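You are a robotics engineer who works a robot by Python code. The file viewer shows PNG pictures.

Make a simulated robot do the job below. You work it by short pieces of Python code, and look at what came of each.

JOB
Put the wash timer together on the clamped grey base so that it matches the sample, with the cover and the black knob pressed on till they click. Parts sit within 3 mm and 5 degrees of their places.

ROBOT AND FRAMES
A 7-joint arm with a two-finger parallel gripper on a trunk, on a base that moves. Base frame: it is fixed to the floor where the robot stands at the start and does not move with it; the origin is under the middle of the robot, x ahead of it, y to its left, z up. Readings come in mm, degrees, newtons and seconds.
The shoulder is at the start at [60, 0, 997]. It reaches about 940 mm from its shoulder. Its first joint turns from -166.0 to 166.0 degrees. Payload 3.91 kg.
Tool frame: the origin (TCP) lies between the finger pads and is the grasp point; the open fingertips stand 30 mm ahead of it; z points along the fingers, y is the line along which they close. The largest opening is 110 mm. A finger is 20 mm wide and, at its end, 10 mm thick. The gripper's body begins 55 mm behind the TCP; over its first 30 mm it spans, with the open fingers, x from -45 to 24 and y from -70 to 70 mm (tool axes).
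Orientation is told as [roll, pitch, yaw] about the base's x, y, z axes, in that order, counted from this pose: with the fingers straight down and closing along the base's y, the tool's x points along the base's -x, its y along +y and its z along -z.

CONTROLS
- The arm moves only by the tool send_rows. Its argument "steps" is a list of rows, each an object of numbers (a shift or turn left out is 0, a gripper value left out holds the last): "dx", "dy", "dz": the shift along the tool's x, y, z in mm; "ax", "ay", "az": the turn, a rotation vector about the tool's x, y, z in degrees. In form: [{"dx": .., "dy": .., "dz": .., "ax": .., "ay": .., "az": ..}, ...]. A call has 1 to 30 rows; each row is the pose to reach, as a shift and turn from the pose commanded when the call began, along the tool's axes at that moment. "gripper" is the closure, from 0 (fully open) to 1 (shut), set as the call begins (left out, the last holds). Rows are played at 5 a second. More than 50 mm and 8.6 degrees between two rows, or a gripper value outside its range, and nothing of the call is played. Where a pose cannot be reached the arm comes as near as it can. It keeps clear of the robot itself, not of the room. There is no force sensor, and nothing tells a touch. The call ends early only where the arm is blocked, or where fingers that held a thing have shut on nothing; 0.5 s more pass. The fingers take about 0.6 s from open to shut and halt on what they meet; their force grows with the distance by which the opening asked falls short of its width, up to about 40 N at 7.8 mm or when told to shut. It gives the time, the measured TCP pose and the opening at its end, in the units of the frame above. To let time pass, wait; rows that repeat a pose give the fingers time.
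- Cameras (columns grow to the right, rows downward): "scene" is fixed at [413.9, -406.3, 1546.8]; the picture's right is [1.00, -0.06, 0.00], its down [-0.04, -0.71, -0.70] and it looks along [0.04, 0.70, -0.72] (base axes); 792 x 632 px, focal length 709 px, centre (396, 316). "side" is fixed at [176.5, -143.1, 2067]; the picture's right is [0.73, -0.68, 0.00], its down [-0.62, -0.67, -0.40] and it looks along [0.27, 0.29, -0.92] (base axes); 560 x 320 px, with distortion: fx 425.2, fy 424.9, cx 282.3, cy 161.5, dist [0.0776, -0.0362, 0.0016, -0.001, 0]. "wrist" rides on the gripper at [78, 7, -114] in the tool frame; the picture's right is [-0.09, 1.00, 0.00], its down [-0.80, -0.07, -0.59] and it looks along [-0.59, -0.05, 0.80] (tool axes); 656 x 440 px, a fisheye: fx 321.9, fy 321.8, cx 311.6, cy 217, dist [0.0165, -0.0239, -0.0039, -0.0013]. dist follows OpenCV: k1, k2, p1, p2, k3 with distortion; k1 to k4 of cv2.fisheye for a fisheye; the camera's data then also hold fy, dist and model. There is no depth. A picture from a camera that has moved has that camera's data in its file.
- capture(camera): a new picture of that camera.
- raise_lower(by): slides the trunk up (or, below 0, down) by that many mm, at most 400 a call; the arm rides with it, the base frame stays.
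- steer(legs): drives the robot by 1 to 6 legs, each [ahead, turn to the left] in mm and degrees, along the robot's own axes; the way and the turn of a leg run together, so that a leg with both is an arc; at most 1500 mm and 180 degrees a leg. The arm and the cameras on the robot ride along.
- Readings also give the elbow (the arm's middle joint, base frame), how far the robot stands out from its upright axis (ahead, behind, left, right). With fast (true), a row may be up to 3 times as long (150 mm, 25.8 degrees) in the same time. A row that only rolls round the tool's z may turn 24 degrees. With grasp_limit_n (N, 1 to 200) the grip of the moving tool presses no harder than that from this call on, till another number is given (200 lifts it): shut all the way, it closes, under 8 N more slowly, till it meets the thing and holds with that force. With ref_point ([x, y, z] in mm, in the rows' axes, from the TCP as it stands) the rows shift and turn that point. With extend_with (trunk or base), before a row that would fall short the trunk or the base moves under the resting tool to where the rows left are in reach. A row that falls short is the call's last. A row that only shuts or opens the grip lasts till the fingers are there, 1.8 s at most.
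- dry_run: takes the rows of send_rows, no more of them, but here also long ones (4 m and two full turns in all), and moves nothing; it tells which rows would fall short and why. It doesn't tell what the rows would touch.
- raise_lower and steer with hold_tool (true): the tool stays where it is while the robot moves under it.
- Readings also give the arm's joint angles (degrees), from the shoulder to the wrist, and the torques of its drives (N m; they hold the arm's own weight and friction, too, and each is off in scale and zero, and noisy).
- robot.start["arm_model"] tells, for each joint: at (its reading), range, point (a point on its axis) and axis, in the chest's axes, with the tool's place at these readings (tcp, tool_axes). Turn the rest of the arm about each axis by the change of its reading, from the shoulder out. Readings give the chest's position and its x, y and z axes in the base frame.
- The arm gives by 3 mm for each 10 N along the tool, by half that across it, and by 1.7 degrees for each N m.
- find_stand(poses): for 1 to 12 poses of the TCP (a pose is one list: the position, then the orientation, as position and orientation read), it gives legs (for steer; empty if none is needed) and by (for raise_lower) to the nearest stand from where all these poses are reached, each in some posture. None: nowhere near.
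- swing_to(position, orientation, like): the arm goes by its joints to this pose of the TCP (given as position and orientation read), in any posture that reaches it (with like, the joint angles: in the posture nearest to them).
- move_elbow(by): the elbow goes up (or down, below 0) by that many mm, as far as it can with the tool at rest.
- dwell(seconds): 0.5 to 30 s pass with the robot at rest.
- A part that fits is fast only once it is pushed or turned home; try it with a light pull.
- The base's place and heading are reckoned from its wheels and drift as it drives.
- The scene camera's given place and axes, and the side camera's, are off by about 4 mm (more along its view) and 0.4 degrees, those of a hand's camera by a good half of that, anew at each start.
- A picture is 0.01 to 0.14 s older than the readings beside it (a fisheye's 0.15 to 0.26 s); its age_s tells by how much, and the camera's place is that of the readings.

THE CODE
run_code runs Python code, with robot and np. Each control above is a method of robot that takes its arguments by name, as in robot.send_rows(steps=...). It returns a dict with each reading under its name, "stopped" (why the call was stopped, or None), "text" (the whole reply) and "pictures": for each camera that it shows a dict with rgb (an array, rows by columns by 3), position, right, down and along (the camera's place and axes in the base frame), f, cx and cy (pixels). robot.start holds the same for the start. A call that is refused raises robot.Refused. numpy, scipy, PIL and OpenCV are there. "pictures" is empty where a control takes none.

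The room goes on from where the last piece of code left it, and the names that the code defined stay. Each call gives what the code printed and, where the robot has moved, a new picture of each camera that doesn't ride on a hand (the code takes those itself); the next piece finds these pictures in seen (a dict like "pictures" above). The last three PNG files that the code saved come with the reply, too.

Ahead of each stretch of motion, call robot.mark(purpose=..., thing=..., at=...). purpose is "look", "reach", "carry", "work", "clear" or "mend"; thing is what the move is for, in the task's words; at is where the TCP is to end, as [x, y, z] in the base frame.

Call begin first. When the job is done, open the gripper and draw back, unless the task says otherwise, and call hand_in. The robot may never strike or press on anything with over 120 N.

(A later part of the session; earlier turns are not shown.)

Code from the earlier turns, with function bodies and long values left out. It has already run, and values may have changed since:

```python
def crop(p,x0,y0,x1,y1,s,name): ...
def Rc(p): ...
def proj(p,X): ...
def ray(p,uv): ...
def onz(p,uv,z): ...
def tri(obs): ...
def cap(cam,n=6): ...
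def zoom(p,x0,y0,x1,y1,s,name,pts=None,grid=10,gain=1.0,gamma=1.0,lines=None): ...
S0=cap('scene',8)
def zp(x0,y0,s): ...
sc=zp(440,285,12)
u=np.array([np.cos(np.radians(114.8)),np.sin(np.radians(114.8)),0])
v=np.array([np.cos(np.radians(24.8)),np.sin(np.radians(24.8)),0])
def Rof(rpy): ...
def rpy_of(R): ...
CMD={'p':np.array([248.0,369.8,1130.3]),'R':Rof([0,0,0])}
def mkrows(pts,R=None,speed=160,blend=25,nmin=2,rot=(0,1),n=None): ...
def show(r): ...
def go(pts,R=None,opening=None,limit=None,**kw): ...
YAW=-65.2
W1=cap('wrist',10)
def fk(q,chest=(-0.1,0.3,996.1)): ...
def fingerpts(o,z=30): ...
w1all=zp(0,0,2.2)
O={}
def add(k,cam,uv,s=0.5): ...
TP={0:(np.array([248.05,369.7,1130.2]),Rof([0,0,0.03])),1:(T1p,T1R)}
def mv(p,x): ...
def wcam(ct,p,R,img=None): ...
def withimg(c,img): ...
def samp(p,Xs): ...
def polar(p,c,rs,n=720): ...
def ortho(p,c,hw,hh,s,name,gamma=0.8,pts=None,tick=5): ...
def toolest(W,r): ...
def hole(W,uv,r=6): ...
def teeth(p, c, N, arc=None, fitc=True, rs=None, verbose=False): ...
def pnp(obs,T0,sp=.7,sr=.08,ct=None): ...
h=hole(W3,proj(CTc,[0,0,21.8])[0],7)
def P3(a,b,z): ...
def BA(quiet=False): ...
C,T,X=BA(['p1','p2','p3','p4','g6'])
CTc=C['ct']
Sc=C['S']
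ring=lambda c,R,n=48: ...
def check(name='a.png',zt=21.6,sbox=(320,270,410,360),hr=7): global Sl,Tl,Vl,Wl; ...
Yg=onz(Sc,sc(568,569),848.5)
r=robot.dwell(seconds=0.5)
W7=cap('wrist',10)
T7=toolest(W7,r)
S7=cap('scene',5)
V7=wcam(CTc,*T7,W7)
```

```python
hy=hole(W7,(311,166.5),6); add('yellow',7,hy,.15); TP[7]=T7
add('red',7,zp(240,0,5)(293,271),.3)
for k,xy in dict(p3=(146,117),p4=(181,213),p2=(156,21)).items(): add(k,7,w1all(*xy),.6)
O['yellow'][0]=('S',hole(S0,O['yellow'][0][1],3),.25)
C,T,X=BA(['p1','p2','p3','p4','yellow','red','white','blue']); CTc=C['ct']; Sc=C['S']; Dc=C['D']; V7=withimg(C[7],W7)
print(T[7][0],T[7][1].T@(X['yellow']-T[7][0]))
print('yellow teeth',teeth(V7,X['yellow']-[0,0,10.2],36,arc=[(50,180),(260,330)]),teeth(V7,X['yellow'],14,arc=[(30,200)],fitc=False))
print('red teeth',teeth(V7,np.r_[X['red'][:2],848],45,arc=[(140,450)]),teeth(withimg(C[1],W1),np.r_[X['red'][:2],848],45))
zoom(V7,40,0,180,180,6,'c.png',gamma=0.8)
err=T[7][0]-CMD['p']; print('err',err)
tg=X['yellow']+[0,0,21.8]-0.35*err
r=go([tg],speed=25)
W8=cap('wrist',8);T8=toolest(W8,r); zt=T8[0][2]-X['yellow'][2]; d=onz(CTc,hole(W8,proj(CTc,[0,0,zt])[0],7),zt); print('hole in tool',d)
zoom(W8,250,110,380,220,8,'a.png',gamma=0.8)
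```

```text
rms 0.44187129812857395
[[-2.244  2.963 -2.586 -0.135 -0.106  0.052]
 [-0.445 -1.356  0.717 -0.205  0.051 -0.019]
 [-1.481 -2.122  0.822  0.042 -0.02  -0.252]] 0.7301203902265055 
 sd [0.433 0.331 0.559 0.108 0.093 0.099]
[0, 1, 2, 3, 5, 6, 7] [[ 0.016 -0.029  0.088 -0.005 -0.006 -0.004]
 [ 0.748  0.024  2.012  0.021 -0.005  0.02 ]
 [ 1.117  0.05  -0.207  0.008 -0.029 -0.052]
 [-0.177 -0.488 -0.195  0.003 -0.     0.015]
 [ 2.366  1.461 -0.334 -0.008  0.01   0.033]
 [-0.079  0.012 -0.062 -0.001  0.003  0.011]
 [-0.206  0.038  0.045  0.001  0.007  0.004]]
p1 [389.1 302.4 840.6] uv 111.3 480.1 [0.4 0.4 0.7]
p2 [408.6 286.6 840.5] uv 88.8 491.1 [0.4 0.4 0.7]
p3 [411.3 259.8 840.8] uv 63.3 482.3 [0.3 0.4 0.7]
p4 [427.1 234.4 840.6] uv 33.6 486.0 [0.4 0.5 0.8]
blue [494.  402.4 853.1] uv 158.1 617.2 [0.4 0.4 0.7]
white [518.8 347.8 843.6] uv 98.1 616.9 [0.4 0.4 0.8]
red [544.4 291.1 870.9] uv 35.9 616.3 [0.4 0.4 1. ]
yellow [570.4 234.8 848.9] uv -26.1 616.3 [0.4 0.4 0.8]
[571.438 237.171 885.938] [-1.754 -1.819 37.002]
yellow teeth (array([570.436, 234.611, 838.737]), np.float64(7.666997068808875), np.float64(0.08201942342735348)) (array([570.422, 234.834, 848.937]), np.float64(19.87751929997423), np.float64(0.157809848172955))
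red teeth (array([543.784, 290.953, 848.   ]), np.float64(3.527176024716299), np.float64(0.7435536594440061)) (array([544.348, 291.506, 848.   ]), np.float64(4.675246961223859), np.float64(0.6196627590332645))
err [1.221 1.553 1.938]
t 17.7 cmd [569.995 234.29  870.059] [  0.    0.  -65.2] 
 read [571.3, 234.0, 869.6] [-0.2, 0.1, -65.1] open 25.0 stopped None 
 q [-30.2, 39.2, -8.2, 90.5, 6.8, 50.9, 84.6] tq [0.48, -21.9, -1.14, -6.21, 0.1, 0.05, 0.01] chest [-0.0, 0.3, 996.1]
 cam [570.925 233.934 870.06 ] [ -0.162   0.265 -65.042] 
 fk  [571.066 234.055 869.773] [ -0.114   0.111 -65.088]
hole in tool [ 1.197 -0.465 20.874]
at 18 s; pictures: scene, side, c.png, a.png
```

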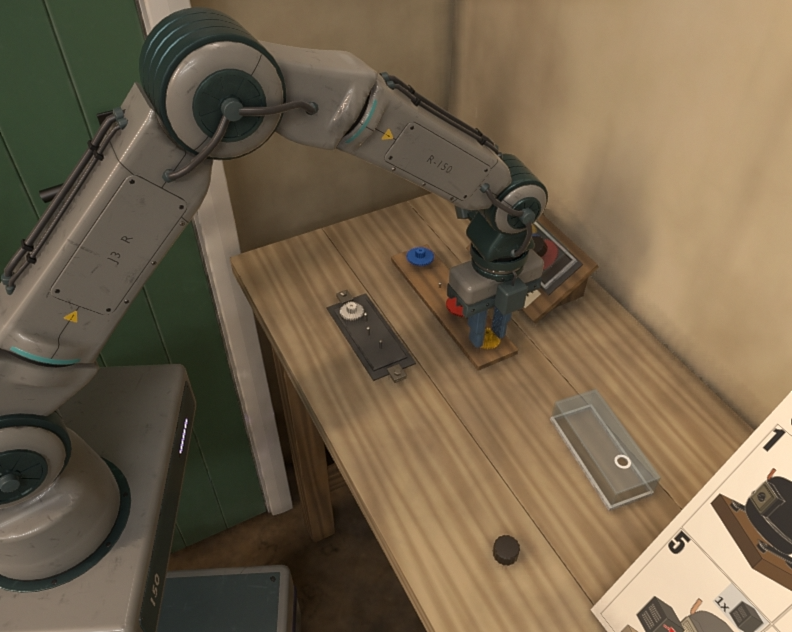

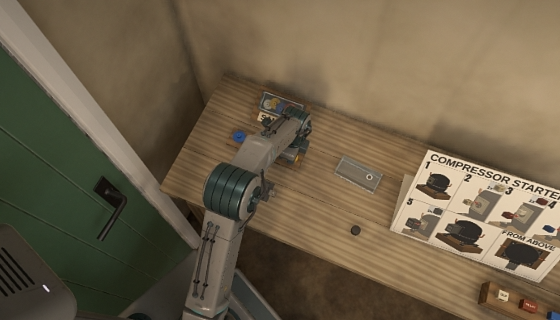

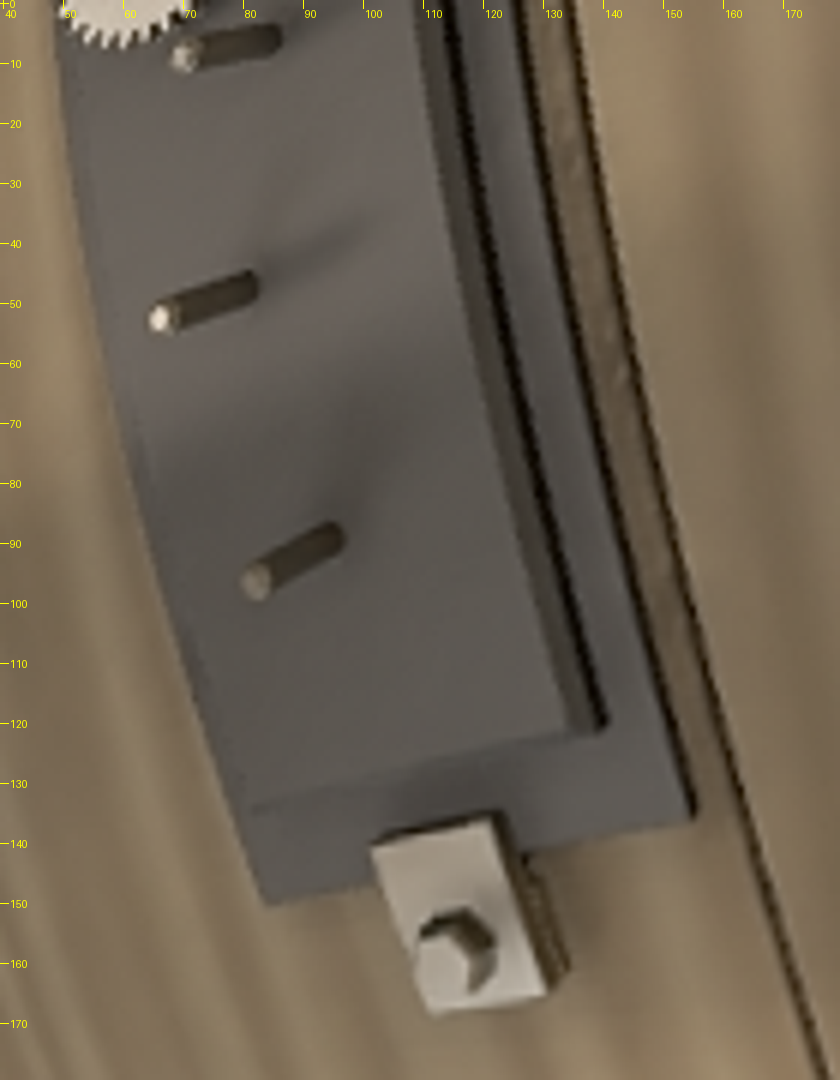

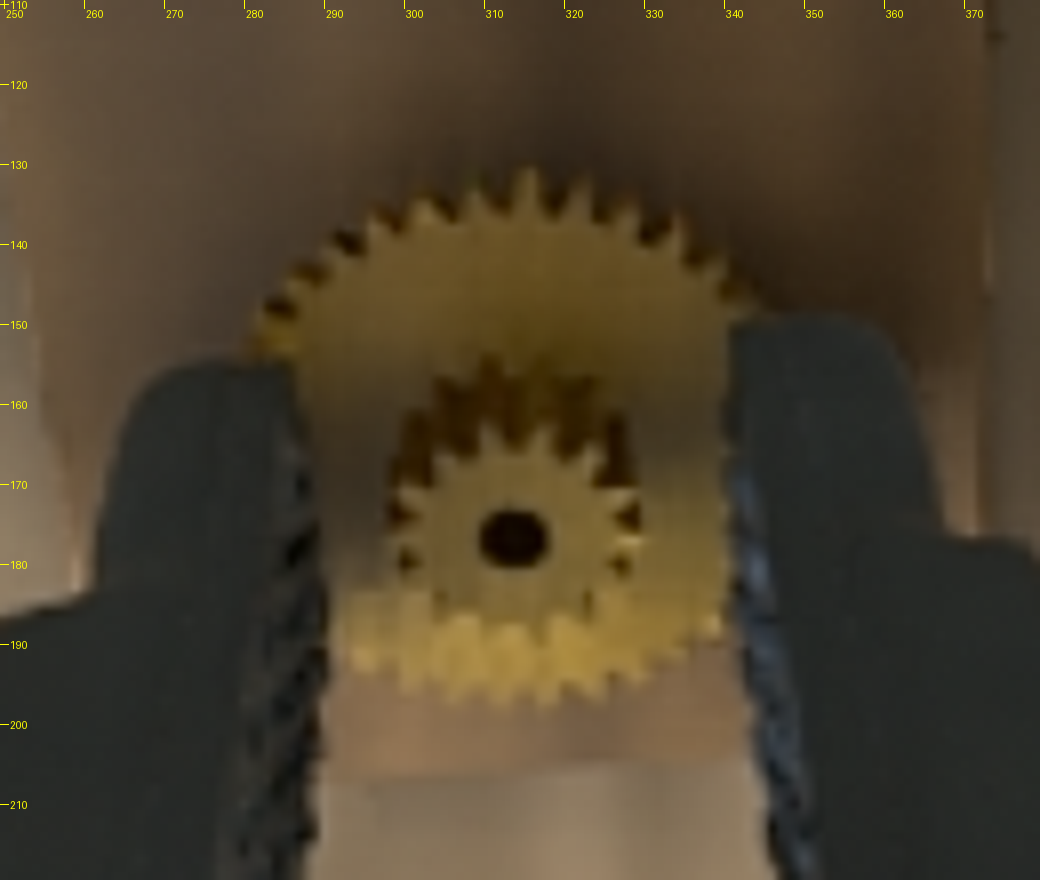

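```python
r=go([CMD['p']],opening=0,limit=20,n=1)
W9=cap('wrist',8);T9=toolest(W9,r); zt=T9[0][2]-X['yellow'][2]; gh=onz(CTc,hole(W9,proj(CTc,[0,0,zt])[0],7),zt); print('hole in tool',gh)
assert 10<r['opening']<17
Rn=Rof([0.1,0,YAW+5.5]); tgt=np.r_[(X['p2']-Rn@gh)[:2],T9[0][2]-2+15+4.5]; print(tgt)
robot.mark(purpose='carry',thing='yellow gear',at=[float(tgt[0]),float(tgt[1]),float(T9[0][2]-2)])
r=go([CMD['p']+[0.5,0,38],np.r_[tgt[:2],908],tgt],Rn,blend=17,speed=125)
r=robot.dwell(seconds=0.5); show(r)
W10=cap('wrist',10);T10=toolest(W10,r);S10=cap('scene',6)
V10=wcam(CTc,*T10,W10)
zoom(V10,215,10,410,255,5,'b.png',gamma=0.7,pts=proj(V10,list(X.values())))
zoom(S10,325,270,405,350,12,'c.png',gamma=0.7)
```

```text
t 19.1 cmd [569.995 234.29  870.059] [  0.    0.  -65.2] 
 read [571.3, 234.3, 869.9] [-0.2, 0.1, -65.1] open 12.4 stopped None 
 q [-30.3, 39.2, -8.2, 90.4, 6.7, 51.0, 84.7] tq [-0.15, -20.73, -0.79, -6.35, 0.03, 0.14, 0.1] chest [-0.1, 0.3, 996.1]
 cam [570.988 234.194 870.341] [ -0.192   0.208 -65.067] 
 fk  [570.928 234.888 870.285] [ -0.121   0.041 -65.016]
hole in tool [ 0.697 -0.65  21.238]
[409.446 286.302 887.675]
t 21.9 cmd [409.446 286.302 887.675] [  0.1   0.  -59.7] 
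 read [407.7, 287.5, 887.2] [-0.1, -0.1, -59.9] open 12.2 stopped None 
 q [-44.7, 24.3, -6.4, 113.9, 3.9, 42.2, 95.8] tq [-0.31, -16.31, -0.61, -5.7, 0.08, 0.03, 0.13] chest [-0.1, 0.3, 996.1]
t 22.4 cmd [409.446 286.302 887.675] [  0.1   0.  -59.7] 
 read [407.7, 287.5, 887.3] [-0.1, -0.1, -59.9] open 12.2 stopped None 
 q [-44.7, 24.2, -6.4, 113.8, 3.9, 42.2, 95.8] tq [0.79, -16.53, -0.65, -5.78, 0.05, 0.13, 0.03] chest [-0.1, 0.3, 996.1]
 cam [409.438 286.835 887.237] [ -0.156   0.06  -59.724] 
 fk  [409.223 287.338 888.44 ] [ -0.002   0.006 -59.839]
at 22 s; pictures: scene, side, b.png, c.png
```

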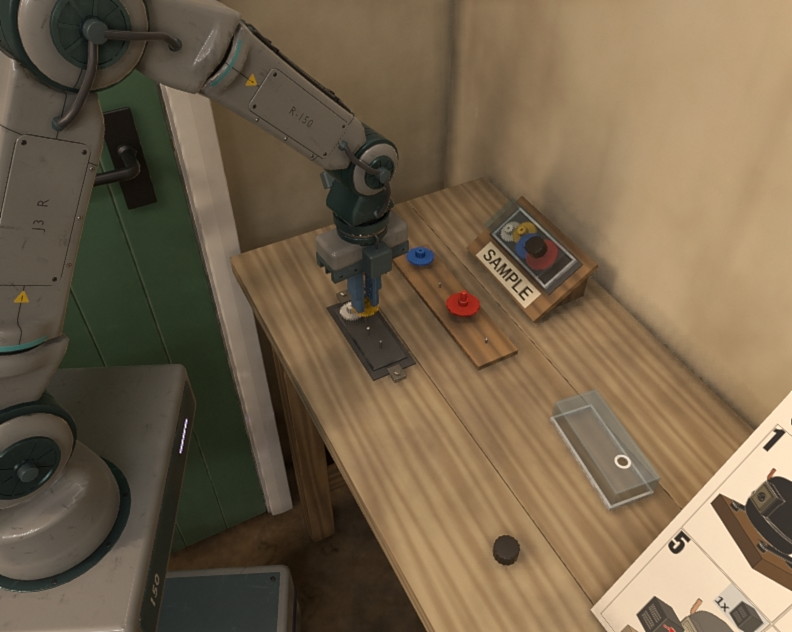

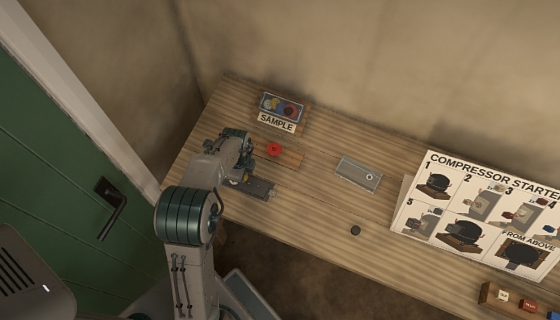

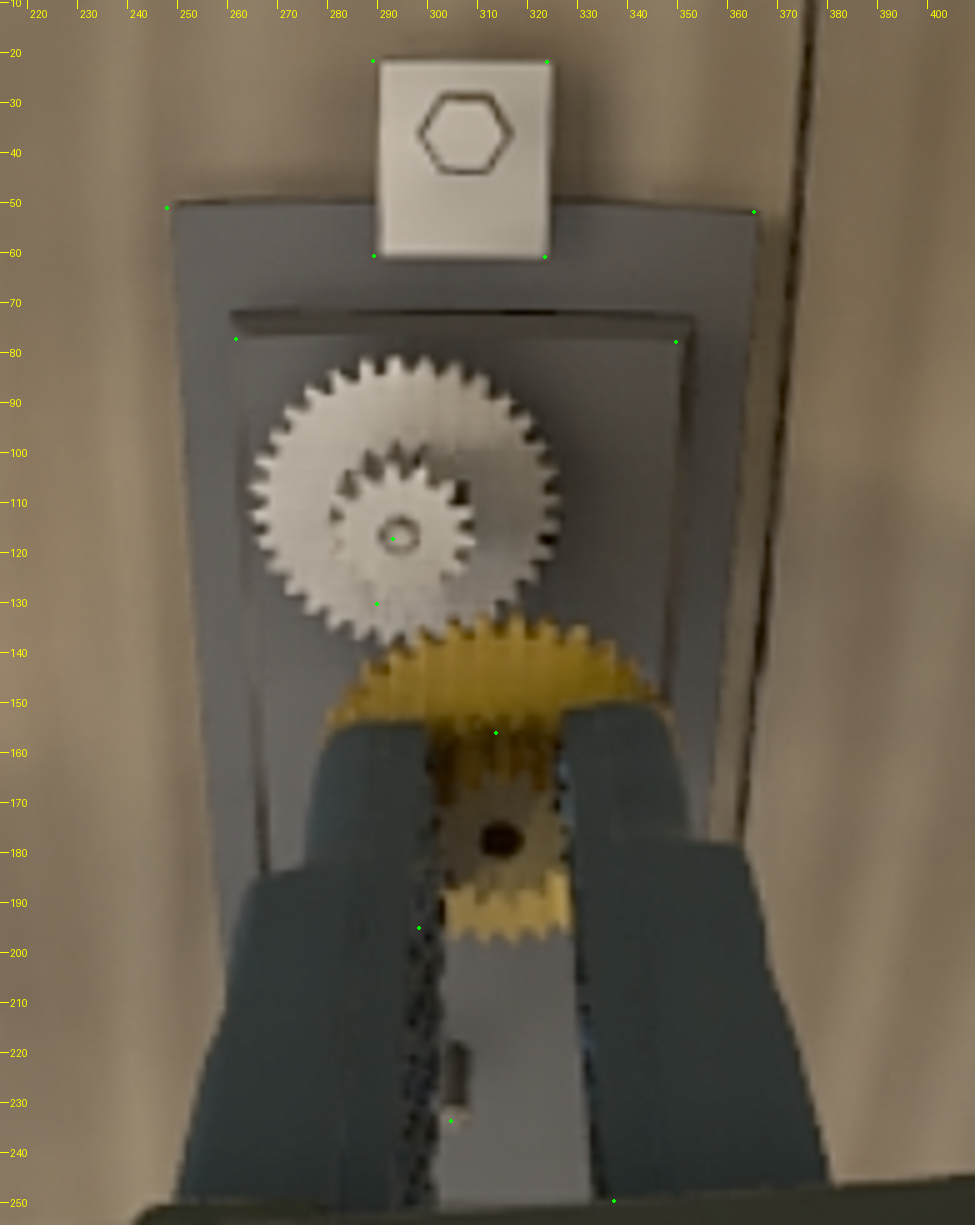

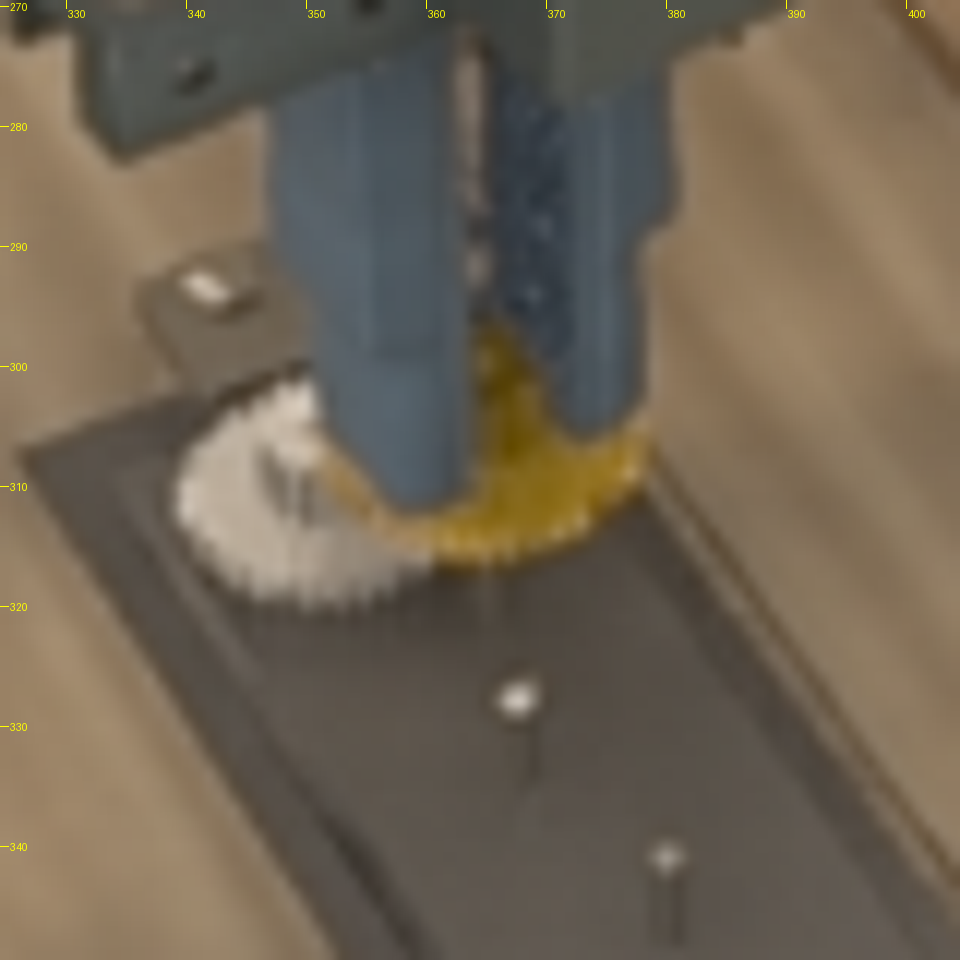

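```python
z10=zp(215,10,5)
for k,xy in dict(p4=(457,1114),bNW=(172,207),bNE=(759,213),n1=(379,60),n2=(552,61),n3=(549,258),n4=(379,257)).items(): add(k,10,z10(*xy),.3 if k!='p4' else .6)
add('blue',10,hole(W10,proj(V10,X['blue'])[0],6),.25); TP[10]=T10
C,T,X=BA(['p1','p2','p3','p4']); CTc=C['ct']; Sc=C['S']; Dc=C['D']; V10=withimg(C[10],W10)
gh=onz(CTc,hole(W10,(314.5,177),7),21.3); g=T[10][0]+T[10][1]@gh
print(T[10][0],gh,'gear',g,'pin-gear',X['p2']-g)
wt=onz(V10,z10(399,535),841.8);print(wt)
a=teeth(V10,wt,14,arc=[(-10,190)],fitc=False);b=teeth(V10,g-[0,0,10.2],36,arc=[(70,175),(283,318)],fitc=False,verbose=True);print(a,b)
print(teeth(V10,wt-[0,0,10.2],32,arc=[(0,280)]))
def meshf(c1,ph1,N1,c2,ph2,N2):
    d=np.degrees(np.arctan2(c2[1]-c1[1],c2[0]-c1[0])); return ((ph1-d)*N1/360+(ph2-d-180)*N2/360)%1
print('mesh',meshf(X['p1'],a[1],14,X['p2'],b[1],36))
def gearline(c,N,ph):
    t=np.radians(ph)+2*np.pi/N*(np.arange(N)[:,None]+np.array([-.36,-.1,.1,.36])).ravel(); rr=np.tile(N/2+np.array([-1.2,1,1,-1.2]),N)
    L=np.array(c)+np.c_[rr*np.cos(t),rr*np.sin(t),0*t]; return np.r_[L,L[:1]]
zoom(V10,255,75,360,205,8,'a.png',gamma=0.7,lines=[proj(V10,gearline(wt,14,a[1])),proj(V10,gearline(g-[0,0,10.2],36,b[1]))])
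zoom(S10,335,285,395,335,14,'c.png',gamma=0.7,pts=proj(Sc,np.r_[ring(g-[0,0,10.2],19),[g],ring(wt-[0,0,10.2],17)]))
```

```text
rms 0.45292787280320423
[[-2.401  3.07  -2.883 -0.122 -0.127  0.052]
 [-0.418 -1.312  0.65  -0.2    0.048 -0.022]
 [-1.397 -2.179  0.811  0.017 -0.044 -0.241]] 0.7404449326365337 
 sd [0.429 0.324 0.551 0.103 0.092 0.096]
[0, 1, 2, 3, 5, 6, 7, 10] [[ 0.026 -0.019  0.079 -0.003 -0.006 -0.003]
 [ 0.811  0.036  1.93   0.033 -0.004  0.029]
 [ 1.213  0.069 -0.245  0.007 -0.029 -0.045]
 [-0.08  -0.466 -0.211  0.003 -0.001  0.016]
 [ 2.502  1.529 -0.335 -0.007  0.008  0.035]
 [ 0.055  0.087 -0.055  0.001 -0.001  0.009]
 [-0.146  0.093  0.005  0.003  0.005  0.002]
 [-0.346 -0.173  0.051 -0.006  0.006 -0.001]]
p1 [389.2 302.5 840.6] uv 111.4 480.2 [0.3 0.4 0.7]
p2 [408.7 286.7 840.6] uv 88.8 491.3 [0.3 0.4 0.7]
p3 [411.4 259.9 840.8] uv 63.4 482.5 [0.3 0.4 0.7]
p4 [427.2 234.7 840.5] uv 33.8 486.3 [0.4 0.5 0.7]
[408.442 287.052 887.71 ] [ 0.643 -0.19  21.3  ] gear [407.926 287.49  866.41 ] pin-gear [  0.764  -0.793 -25.852]
[389.039 303.324 841.8  ]
[[70.0, 0.22, 1.99], [80.0, 0.07, 5.29], [90.0, -0.01, 10.24], [100.0, -0.01, 15.77], [110.0, 0.01, 19.62], [120.0, 0.0, 13.52], [130.0, -0.02, 7.52], [140.0, -0.07, 9.77], [150.0, -0.02, 11.72], [160.0, -0.03, 9.0], [170.0, -0.09, 5.3], [288.33, 0.01, 10.78], [298.33, 0.02, 10.91], [308.33, 0.03, 10.64]]
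(array([389.039, 303.324, 841.8  ]), np.float64(18.7857228145338), np.float64(0.09730441528501464)) (array([407.926, 287.49 , 856.21 ]), np.float64(0.5616956319755552), np.float64(0.2755557256335339))
(array([389.215, 303.272, 831.6  ]), np.float64(5.542096907606361), np.float64(0.06149221831763816))
mesh 0.21844856146037372
at 22 s; pictures: a.png, c.png
```

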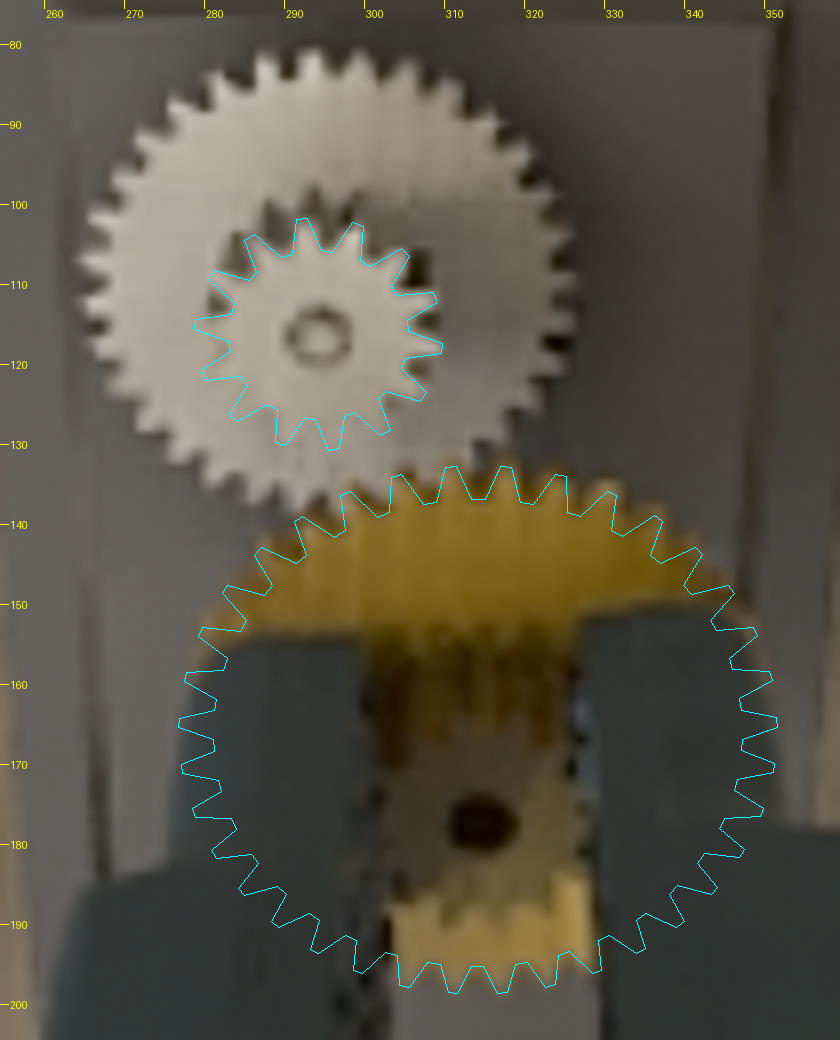

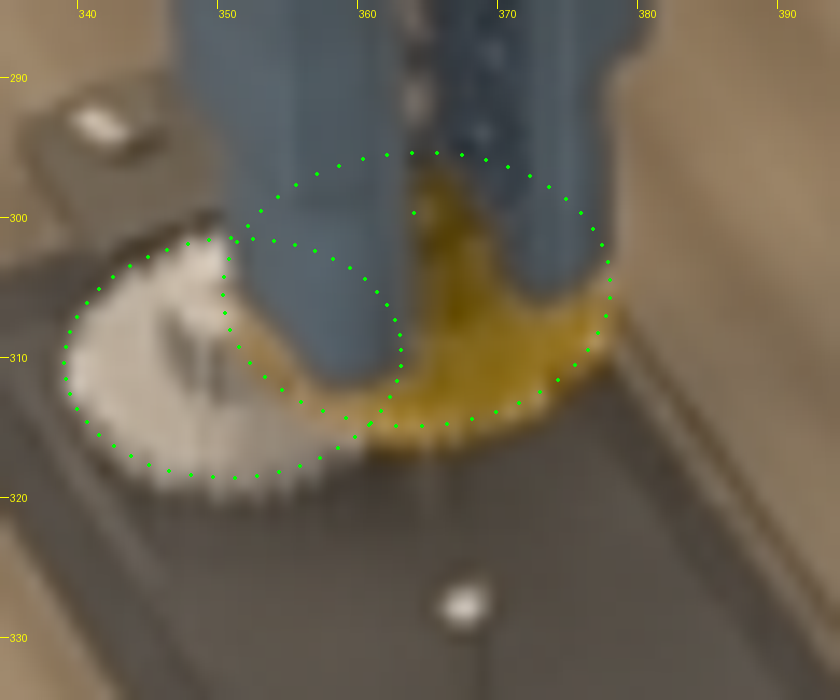

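```python
h=np.array([314.5,177])
r=go([CMD['p']+[-0.15,0.1,-3],CMD['p']+[-0.15,0.1,-10]],Rof([0.1,0,YAW+8.2]),speed=16,blend=2,rot=(0,0.5))
check(zt=21.3)
```

```text
t 23.7 cmd [409.296 286.402 877.675] [  0.1   0.  -57. ] 
 read [409.3, 287.3, 877.1] [-0.2, -0.1, -57.4] open 12.2 stopped None 
 q [-44.1, 25.4, -5.7, 114.1, 3.7, 40.8, 93.3] tq [0.17, -16.71, -0.81, -5.47, 0.08, 0.04, 0.1] chest [-0.0, 0.4, 996.1]
 cam [408.691 285.995 876.372] [ -0.107   0.104 -57.348] 
 fk  [409.606 287.473 877.436] [ -0.129  -0.032 -57.166]
 T [409.199 286.923 876.969] hole in tool [ 0.626 -0.161 21.3  ]
at 24 s; pictures: scene, side, a.png, b.png
```

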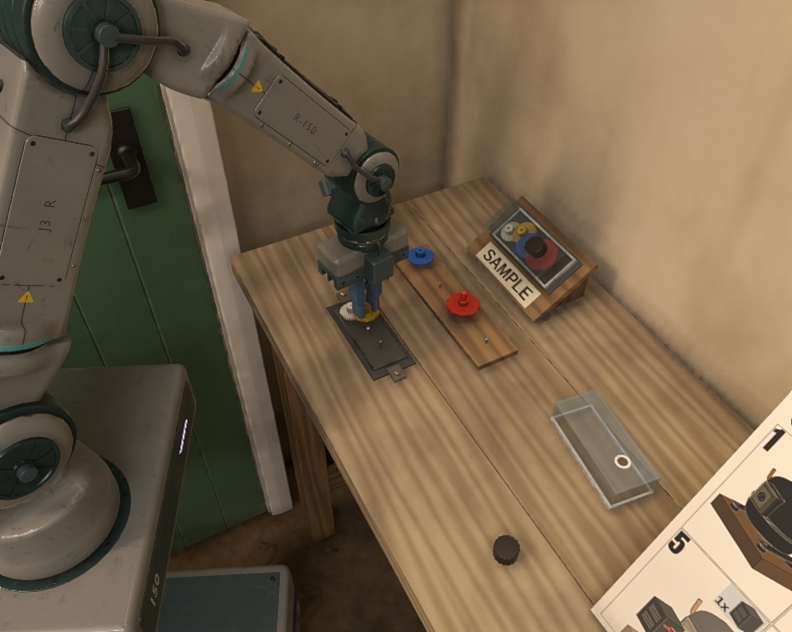

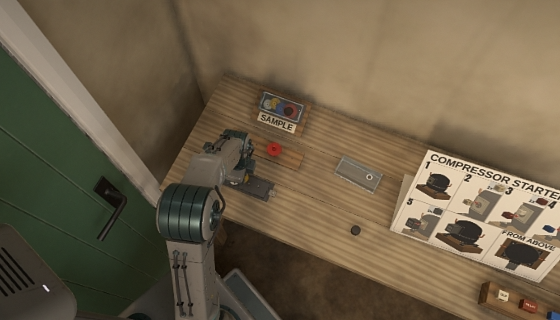

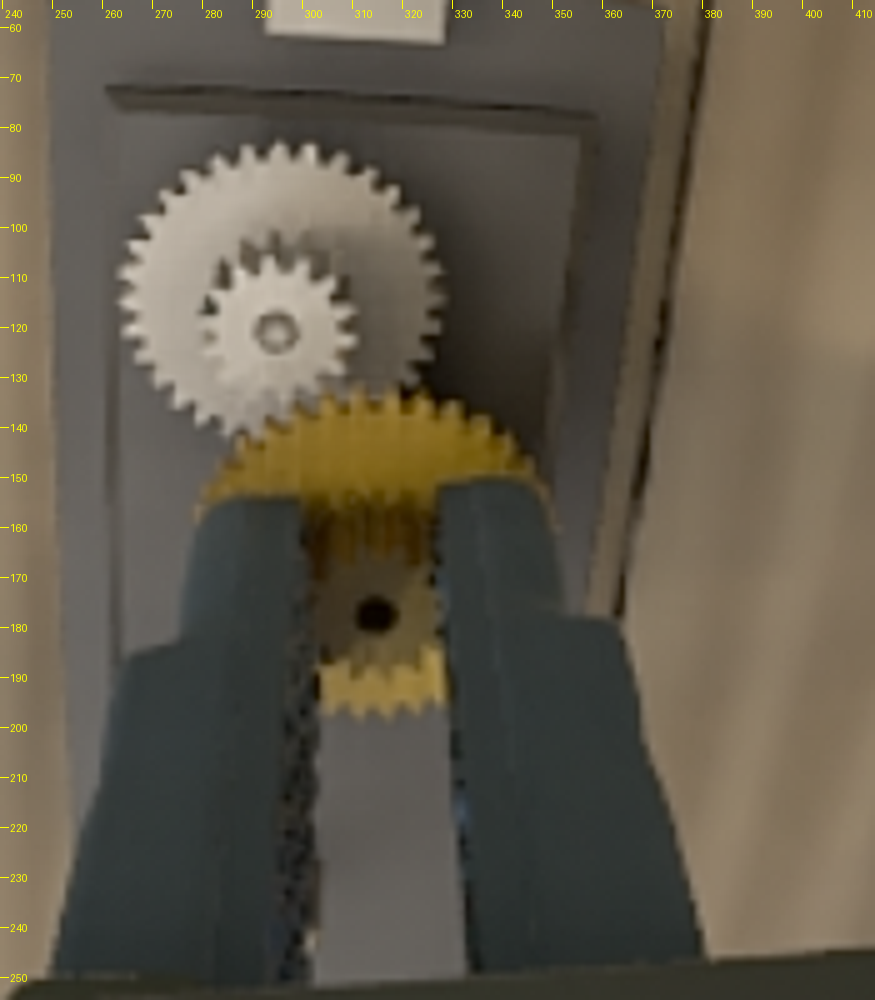

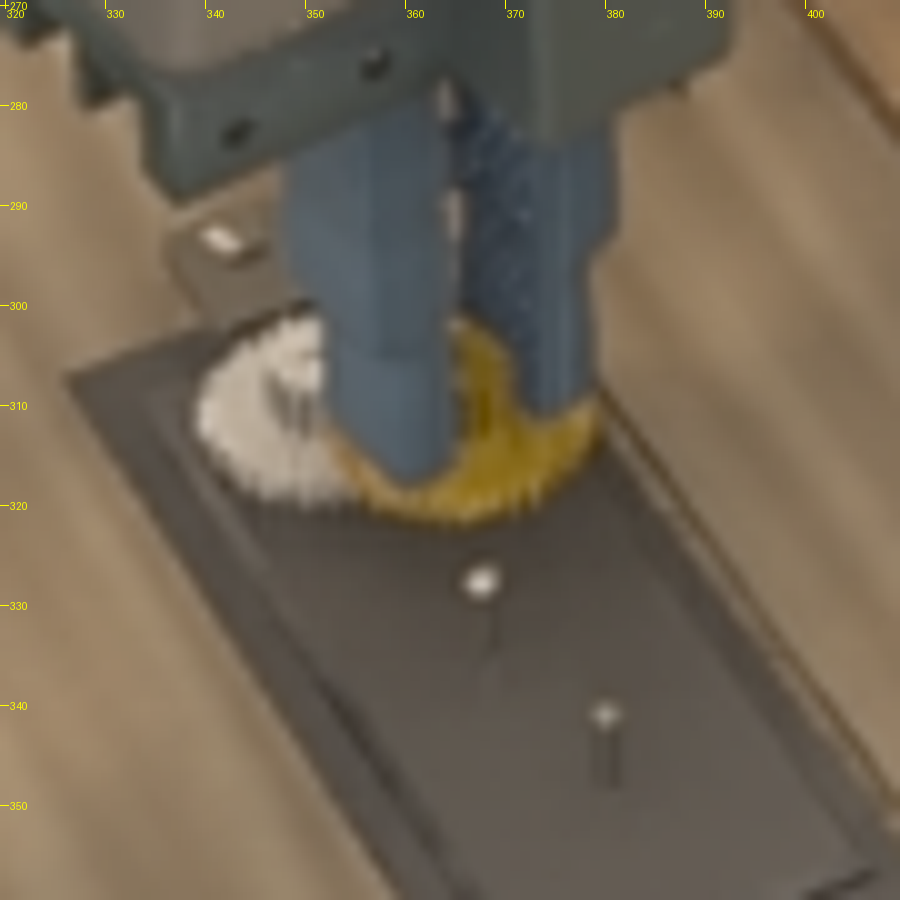

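```python
r=go([np.r_[CMD['p'][:2],866.3]],speed=20)
check(zt=21.3)
```

```text
t 24.7 cmd [409.296 286.402 866.3  ] [  0.1   0.  -57. ] 
 read [409.6, 287.6, 867.9] [-0.1, -0.1, -57.4] open 12.2 stopped None 
 q [-43.9, 26.4, -5.6, 114.5, 3.9, 39.4, 93.2] tq [0.03, -14.29, -0.92, -4.49, 0.04, -0.1, 0.14] chest [-0.3, 0.2, 996.2]
 cam [410.361 284.65  867.674] [ -0.152  -0.041 -57.274] 
 fk  [409.629 286.46  867.862] [ -0.125  -0.019 -57.346]
 T [409.863 286.237 867.812] hole in tool [ 0.553 -0.187 21.3  ]
at 25 s; pictures: scene, side, a.png, b.png
```

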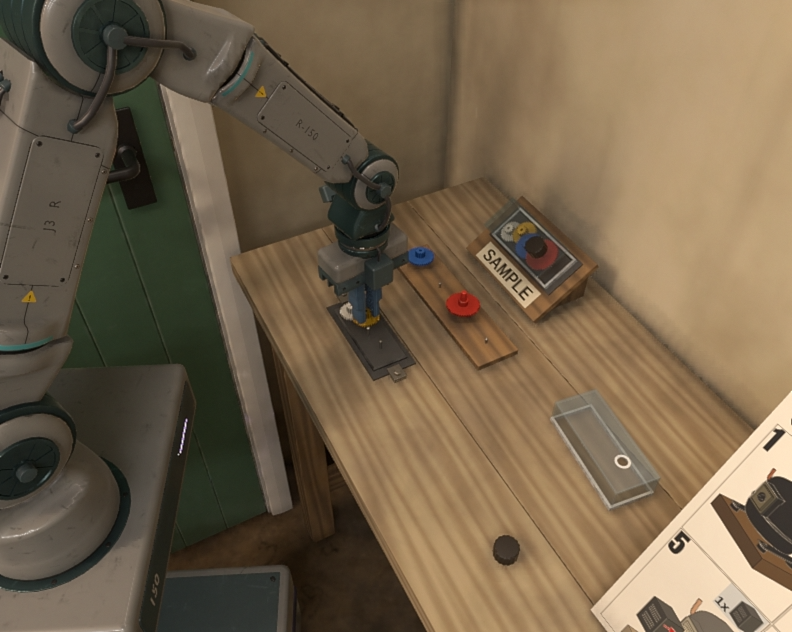

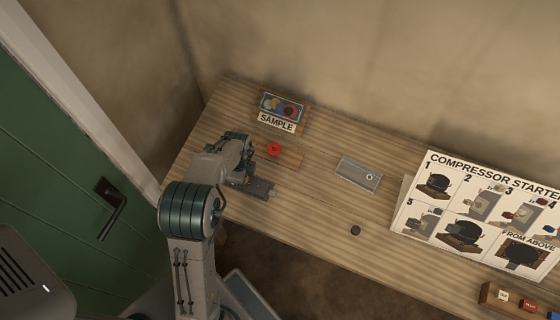

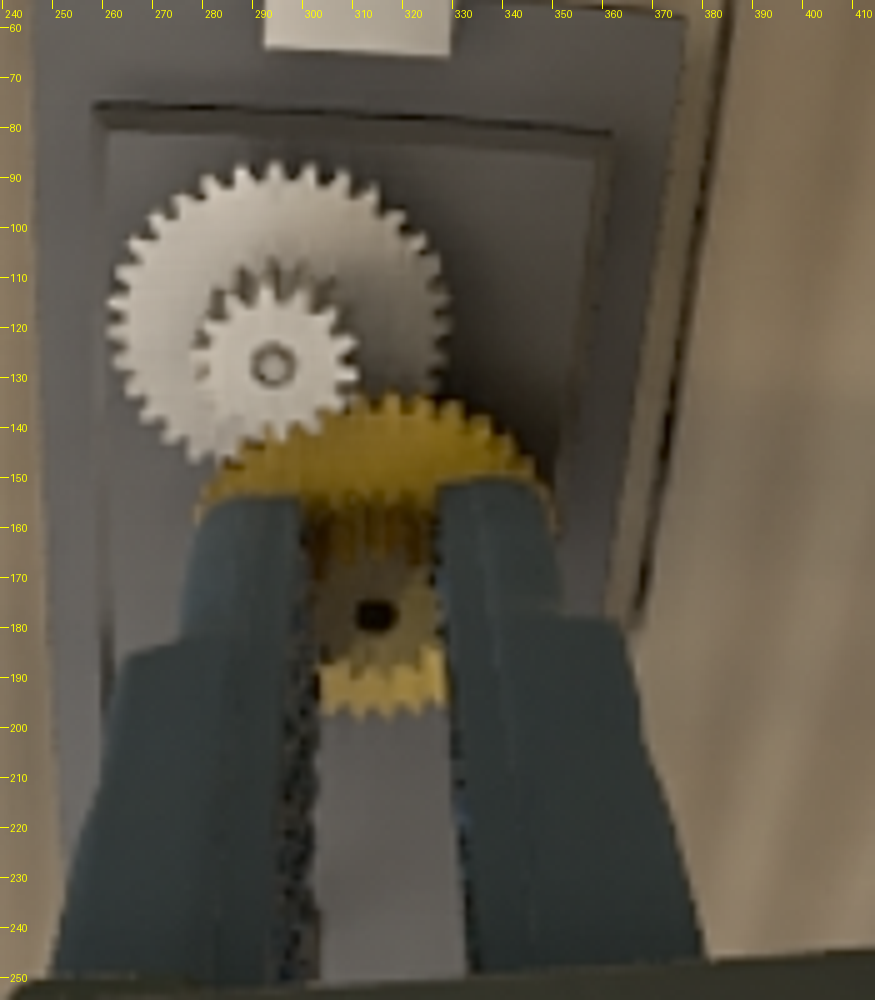

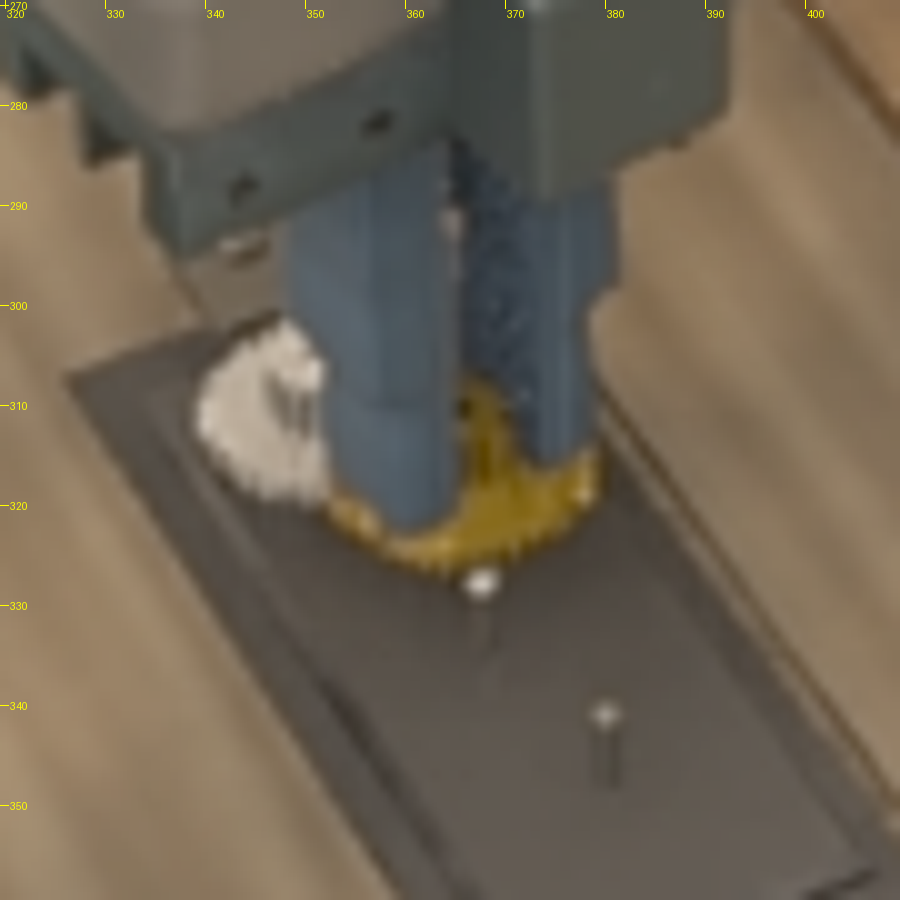

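```python
robot.mark(purpose='clear',thing='yellow gear',at=[409.5,286.4,895])
r=go([CMD['p']+[0.2,0,1.5]],opening=25,n=1)
B=X['blue']
robot.mark(purpose='reach',thing='blue gear',at=[float(B[0]),float(B[1]),874.7])
r=go([np.r_[CMD['p'][:2],905],np.r_[B[:2],912],np.r_[B[:2],888]],Rof([0.1,0,YAW]),blend=22,speed=130)
W11=cap('wrist',8);T11=toolest(W11,r);S11=cap('scene',5);V11=wcam(CTc,*T11,W11)
zoom(V11,0,0,656,300,2.2,'a.png',grid=50,gamma=0.8,pts=proj(V11,[B]))
zoom(S11,320,282,425,388,9,'c.png',gamma=0.8)
err=T11[0]-CMD['p'];print('err',err)
assert np.abs(err).max()<3
r=go([B+[-0.4,0,21.7]-0.1*err],speed=25)
W12=cap('wrist',8);T12=toolest(W12,r); zt=T12[0][2]-B[2]; d=onz(CTc,hole(W12,proj(CTc,[0,0,zt])[0],7),zt); print('hole in tool',d)
zoom(W12,250,110,380,220,8,'b.png',gamma=0.8)
```

```text
t 25.5 cmd [409.496 286.402 867.8  ] [  0.1   0.  -57. ] 
 read [409.9, 286.3, 869.1] [0.0, 0.0, -56.8] open 25.2 stopped None 
 q [-43.9, 26.2, -5.5, 114.5, 3.8, 39.5, 92.7] tq [0.04, -17.0, -0.64, -5.37, 0.08, 0.15, 0.08] chest [-0.1, 0.3, 996.1]
t 27.9 cmd [494.032 402.465 888.   ] [  0.1   0.  -65.2] 
 read [493.4, 401.9, 888.8] [0.3, -0.1, -64.9] open 25.2 stopped None 
 q [-47.4, 41.3, -7.0, 82.8, 5.4, 56.0, 104.0] tq [0.13, -22.86, -1.49, -6.45, 0.02, 0.02, 0.14] chest [-0.2, 0.5, 996.1]
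 cam [493.448 400.958 888.512] [  0.228  -0.028 -64.987] 
 fk  [492.836 402.006 888.673] [  0.259  -0.059 -64.882]
err [-0.804 -0.844  0.661]
t 29.2 cmd [493.712 402.55  874.937] [  0.1   0.  -65.2] 
 read [493.4, 402.0, 875.8] [0.3, 0.0, -64.9] open 25.2 stopped None 
 q [-47.4, 42.3, -6.9, 83.5, 5.6, 54.3, 104.0] tq [-0.07, -21.78, -1.33, -6.75, 0.03, 0.16, 0.11] chest [-0.1, 0.3, 996.1]
 cam [492.063 399.442 874.45 ] [  0.255  -0.058 -64.954] 
 fk  [492.144 401.993 874.595] [  0.252  -0.012 -64.975]
hole in tool [-0.453  1.453 21.645]
at 29 s; pictures: scene, side, a.png, c.png, b.png
```

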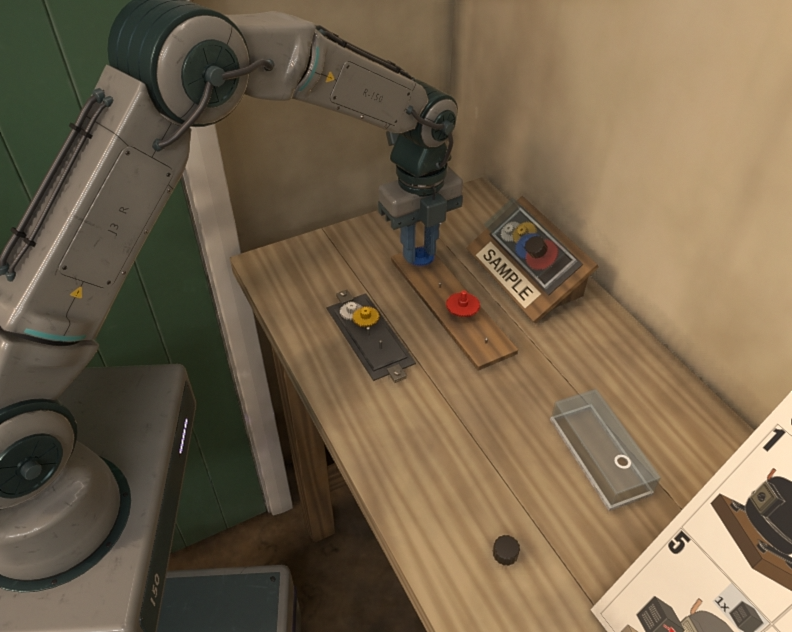

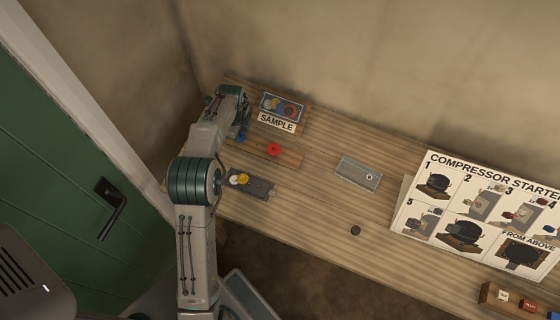

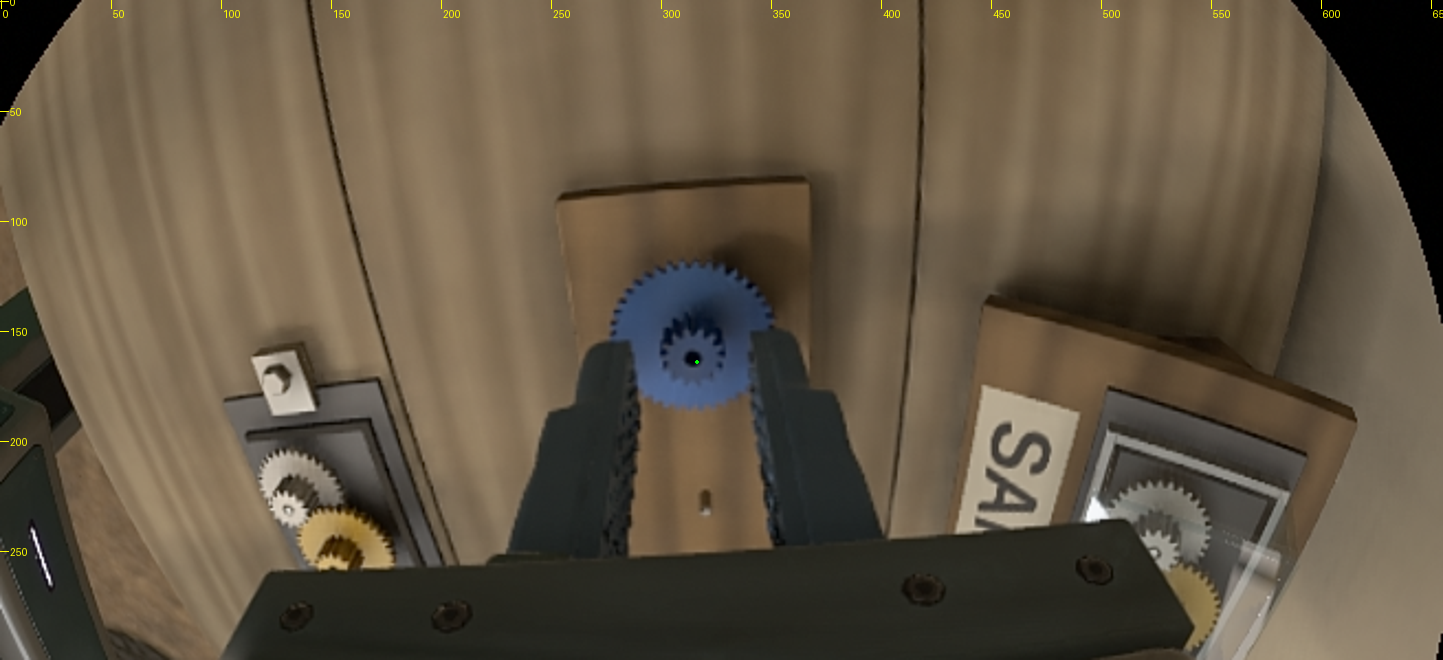

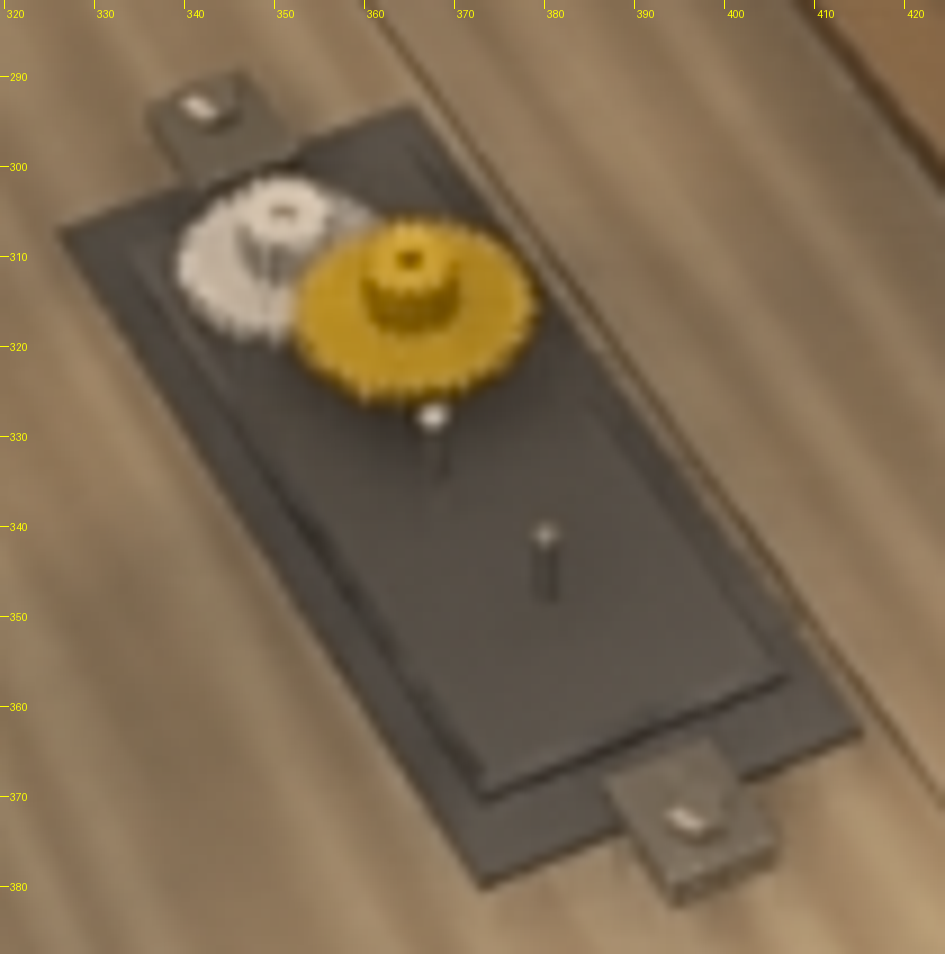

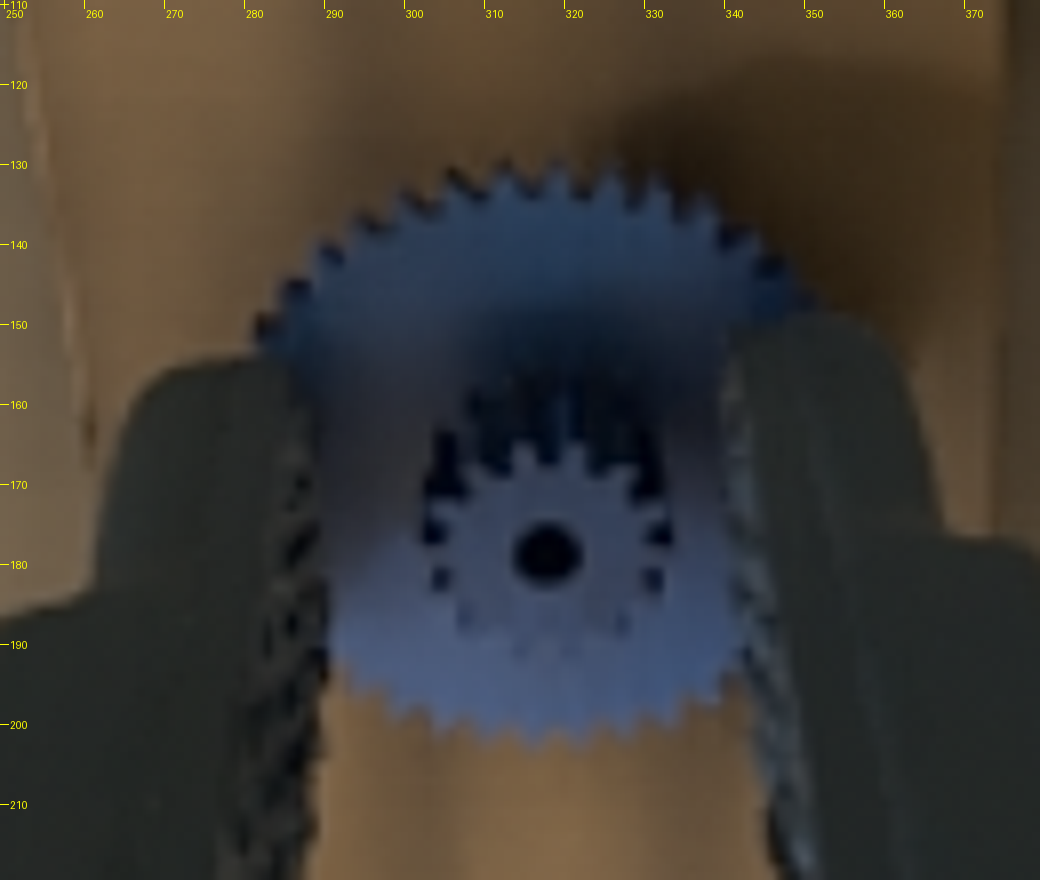

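```python
r=go([CMD['p']+1.5*v+[0,0,-0.3]],opening=0,limit=20,n=1)
W13=cap('wrist',8);T13=toolest(W13,r); zt=T13[0][2]-B[2]; gh=onz(CTc,hole(W13,proj(CTc,[0,0,zt])[0],7),zt); print('hole in tool',gh)
V13=wcam(CTc,*T13,W13); g=T13[0]+T13[1]@gh
b=teeth(V13,g-[0,0,10.2],40,arc=[(65,165),(283,310)],fitc=False,verbose=True);print(b)
# yellow pinion phase now
yp=19.88+(0.56+10-7.67)+(-57.3+59.8); print(yp,'mesh',meshf(X['p2'],yp,14,X['p3'],b[1],40))
zoom(V13,250,110,380,220,8,'b.png',gamma=0.7,lines=[proj(V13,gearline(g-[0,0,10.2],40,b[1]))])
```

```text
t 30.4 cmd [495.074 403.179 874.637] [  0.1   0.  -65.2] 
 read [494.5, 402.4, 875.4] [0.2, 0.0, -65.2] open 12.2 stopped None 
 q [-47.4, 42.6, -7.0, 82.9, 5.7, 54.6, 104.3] tq [0.44, -19.73, -0.72, -5.62, 0.17, -0.07, 0.1] chest [-0.3, 0.1, 996.1]
 cam [494.266 402.917 874.766] [  0.204   0.008 -65.381] 
 fk  [493.861 403.067 874.771] [  0.26   -0.003 -65.358]
hole in tool [-0.484 -0.394 21.676]
[[65.25, 0.25, 2.33], [74.25, 0.1, 4.69], [83.25, 0.06, 8.73], [92.25, 0.07, 10.65], [101.25, 0.05, 9.15], [110.25, 0.02, 6.71], [119.25, 0.01, 6.14], [128.25, -0.05, 6.81], [137.25, -0.05, 5.31], [146.25, -0.02, 4.88], [155.25, -0.05, 5.99], [164.25, -0.06, 4.3], [291.37, -0.16, 4.21], [300.38, -0.08, 3.03], [309.38, 0.07, 3.11]]
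(array([494.129, 402.226, 843.102]), np.float64(8.259144178560192), np.float64(0.45600366934462483))
25.27 mesh 0.5375708738386464
at 30 s; pictures: scene, side, b.png
```

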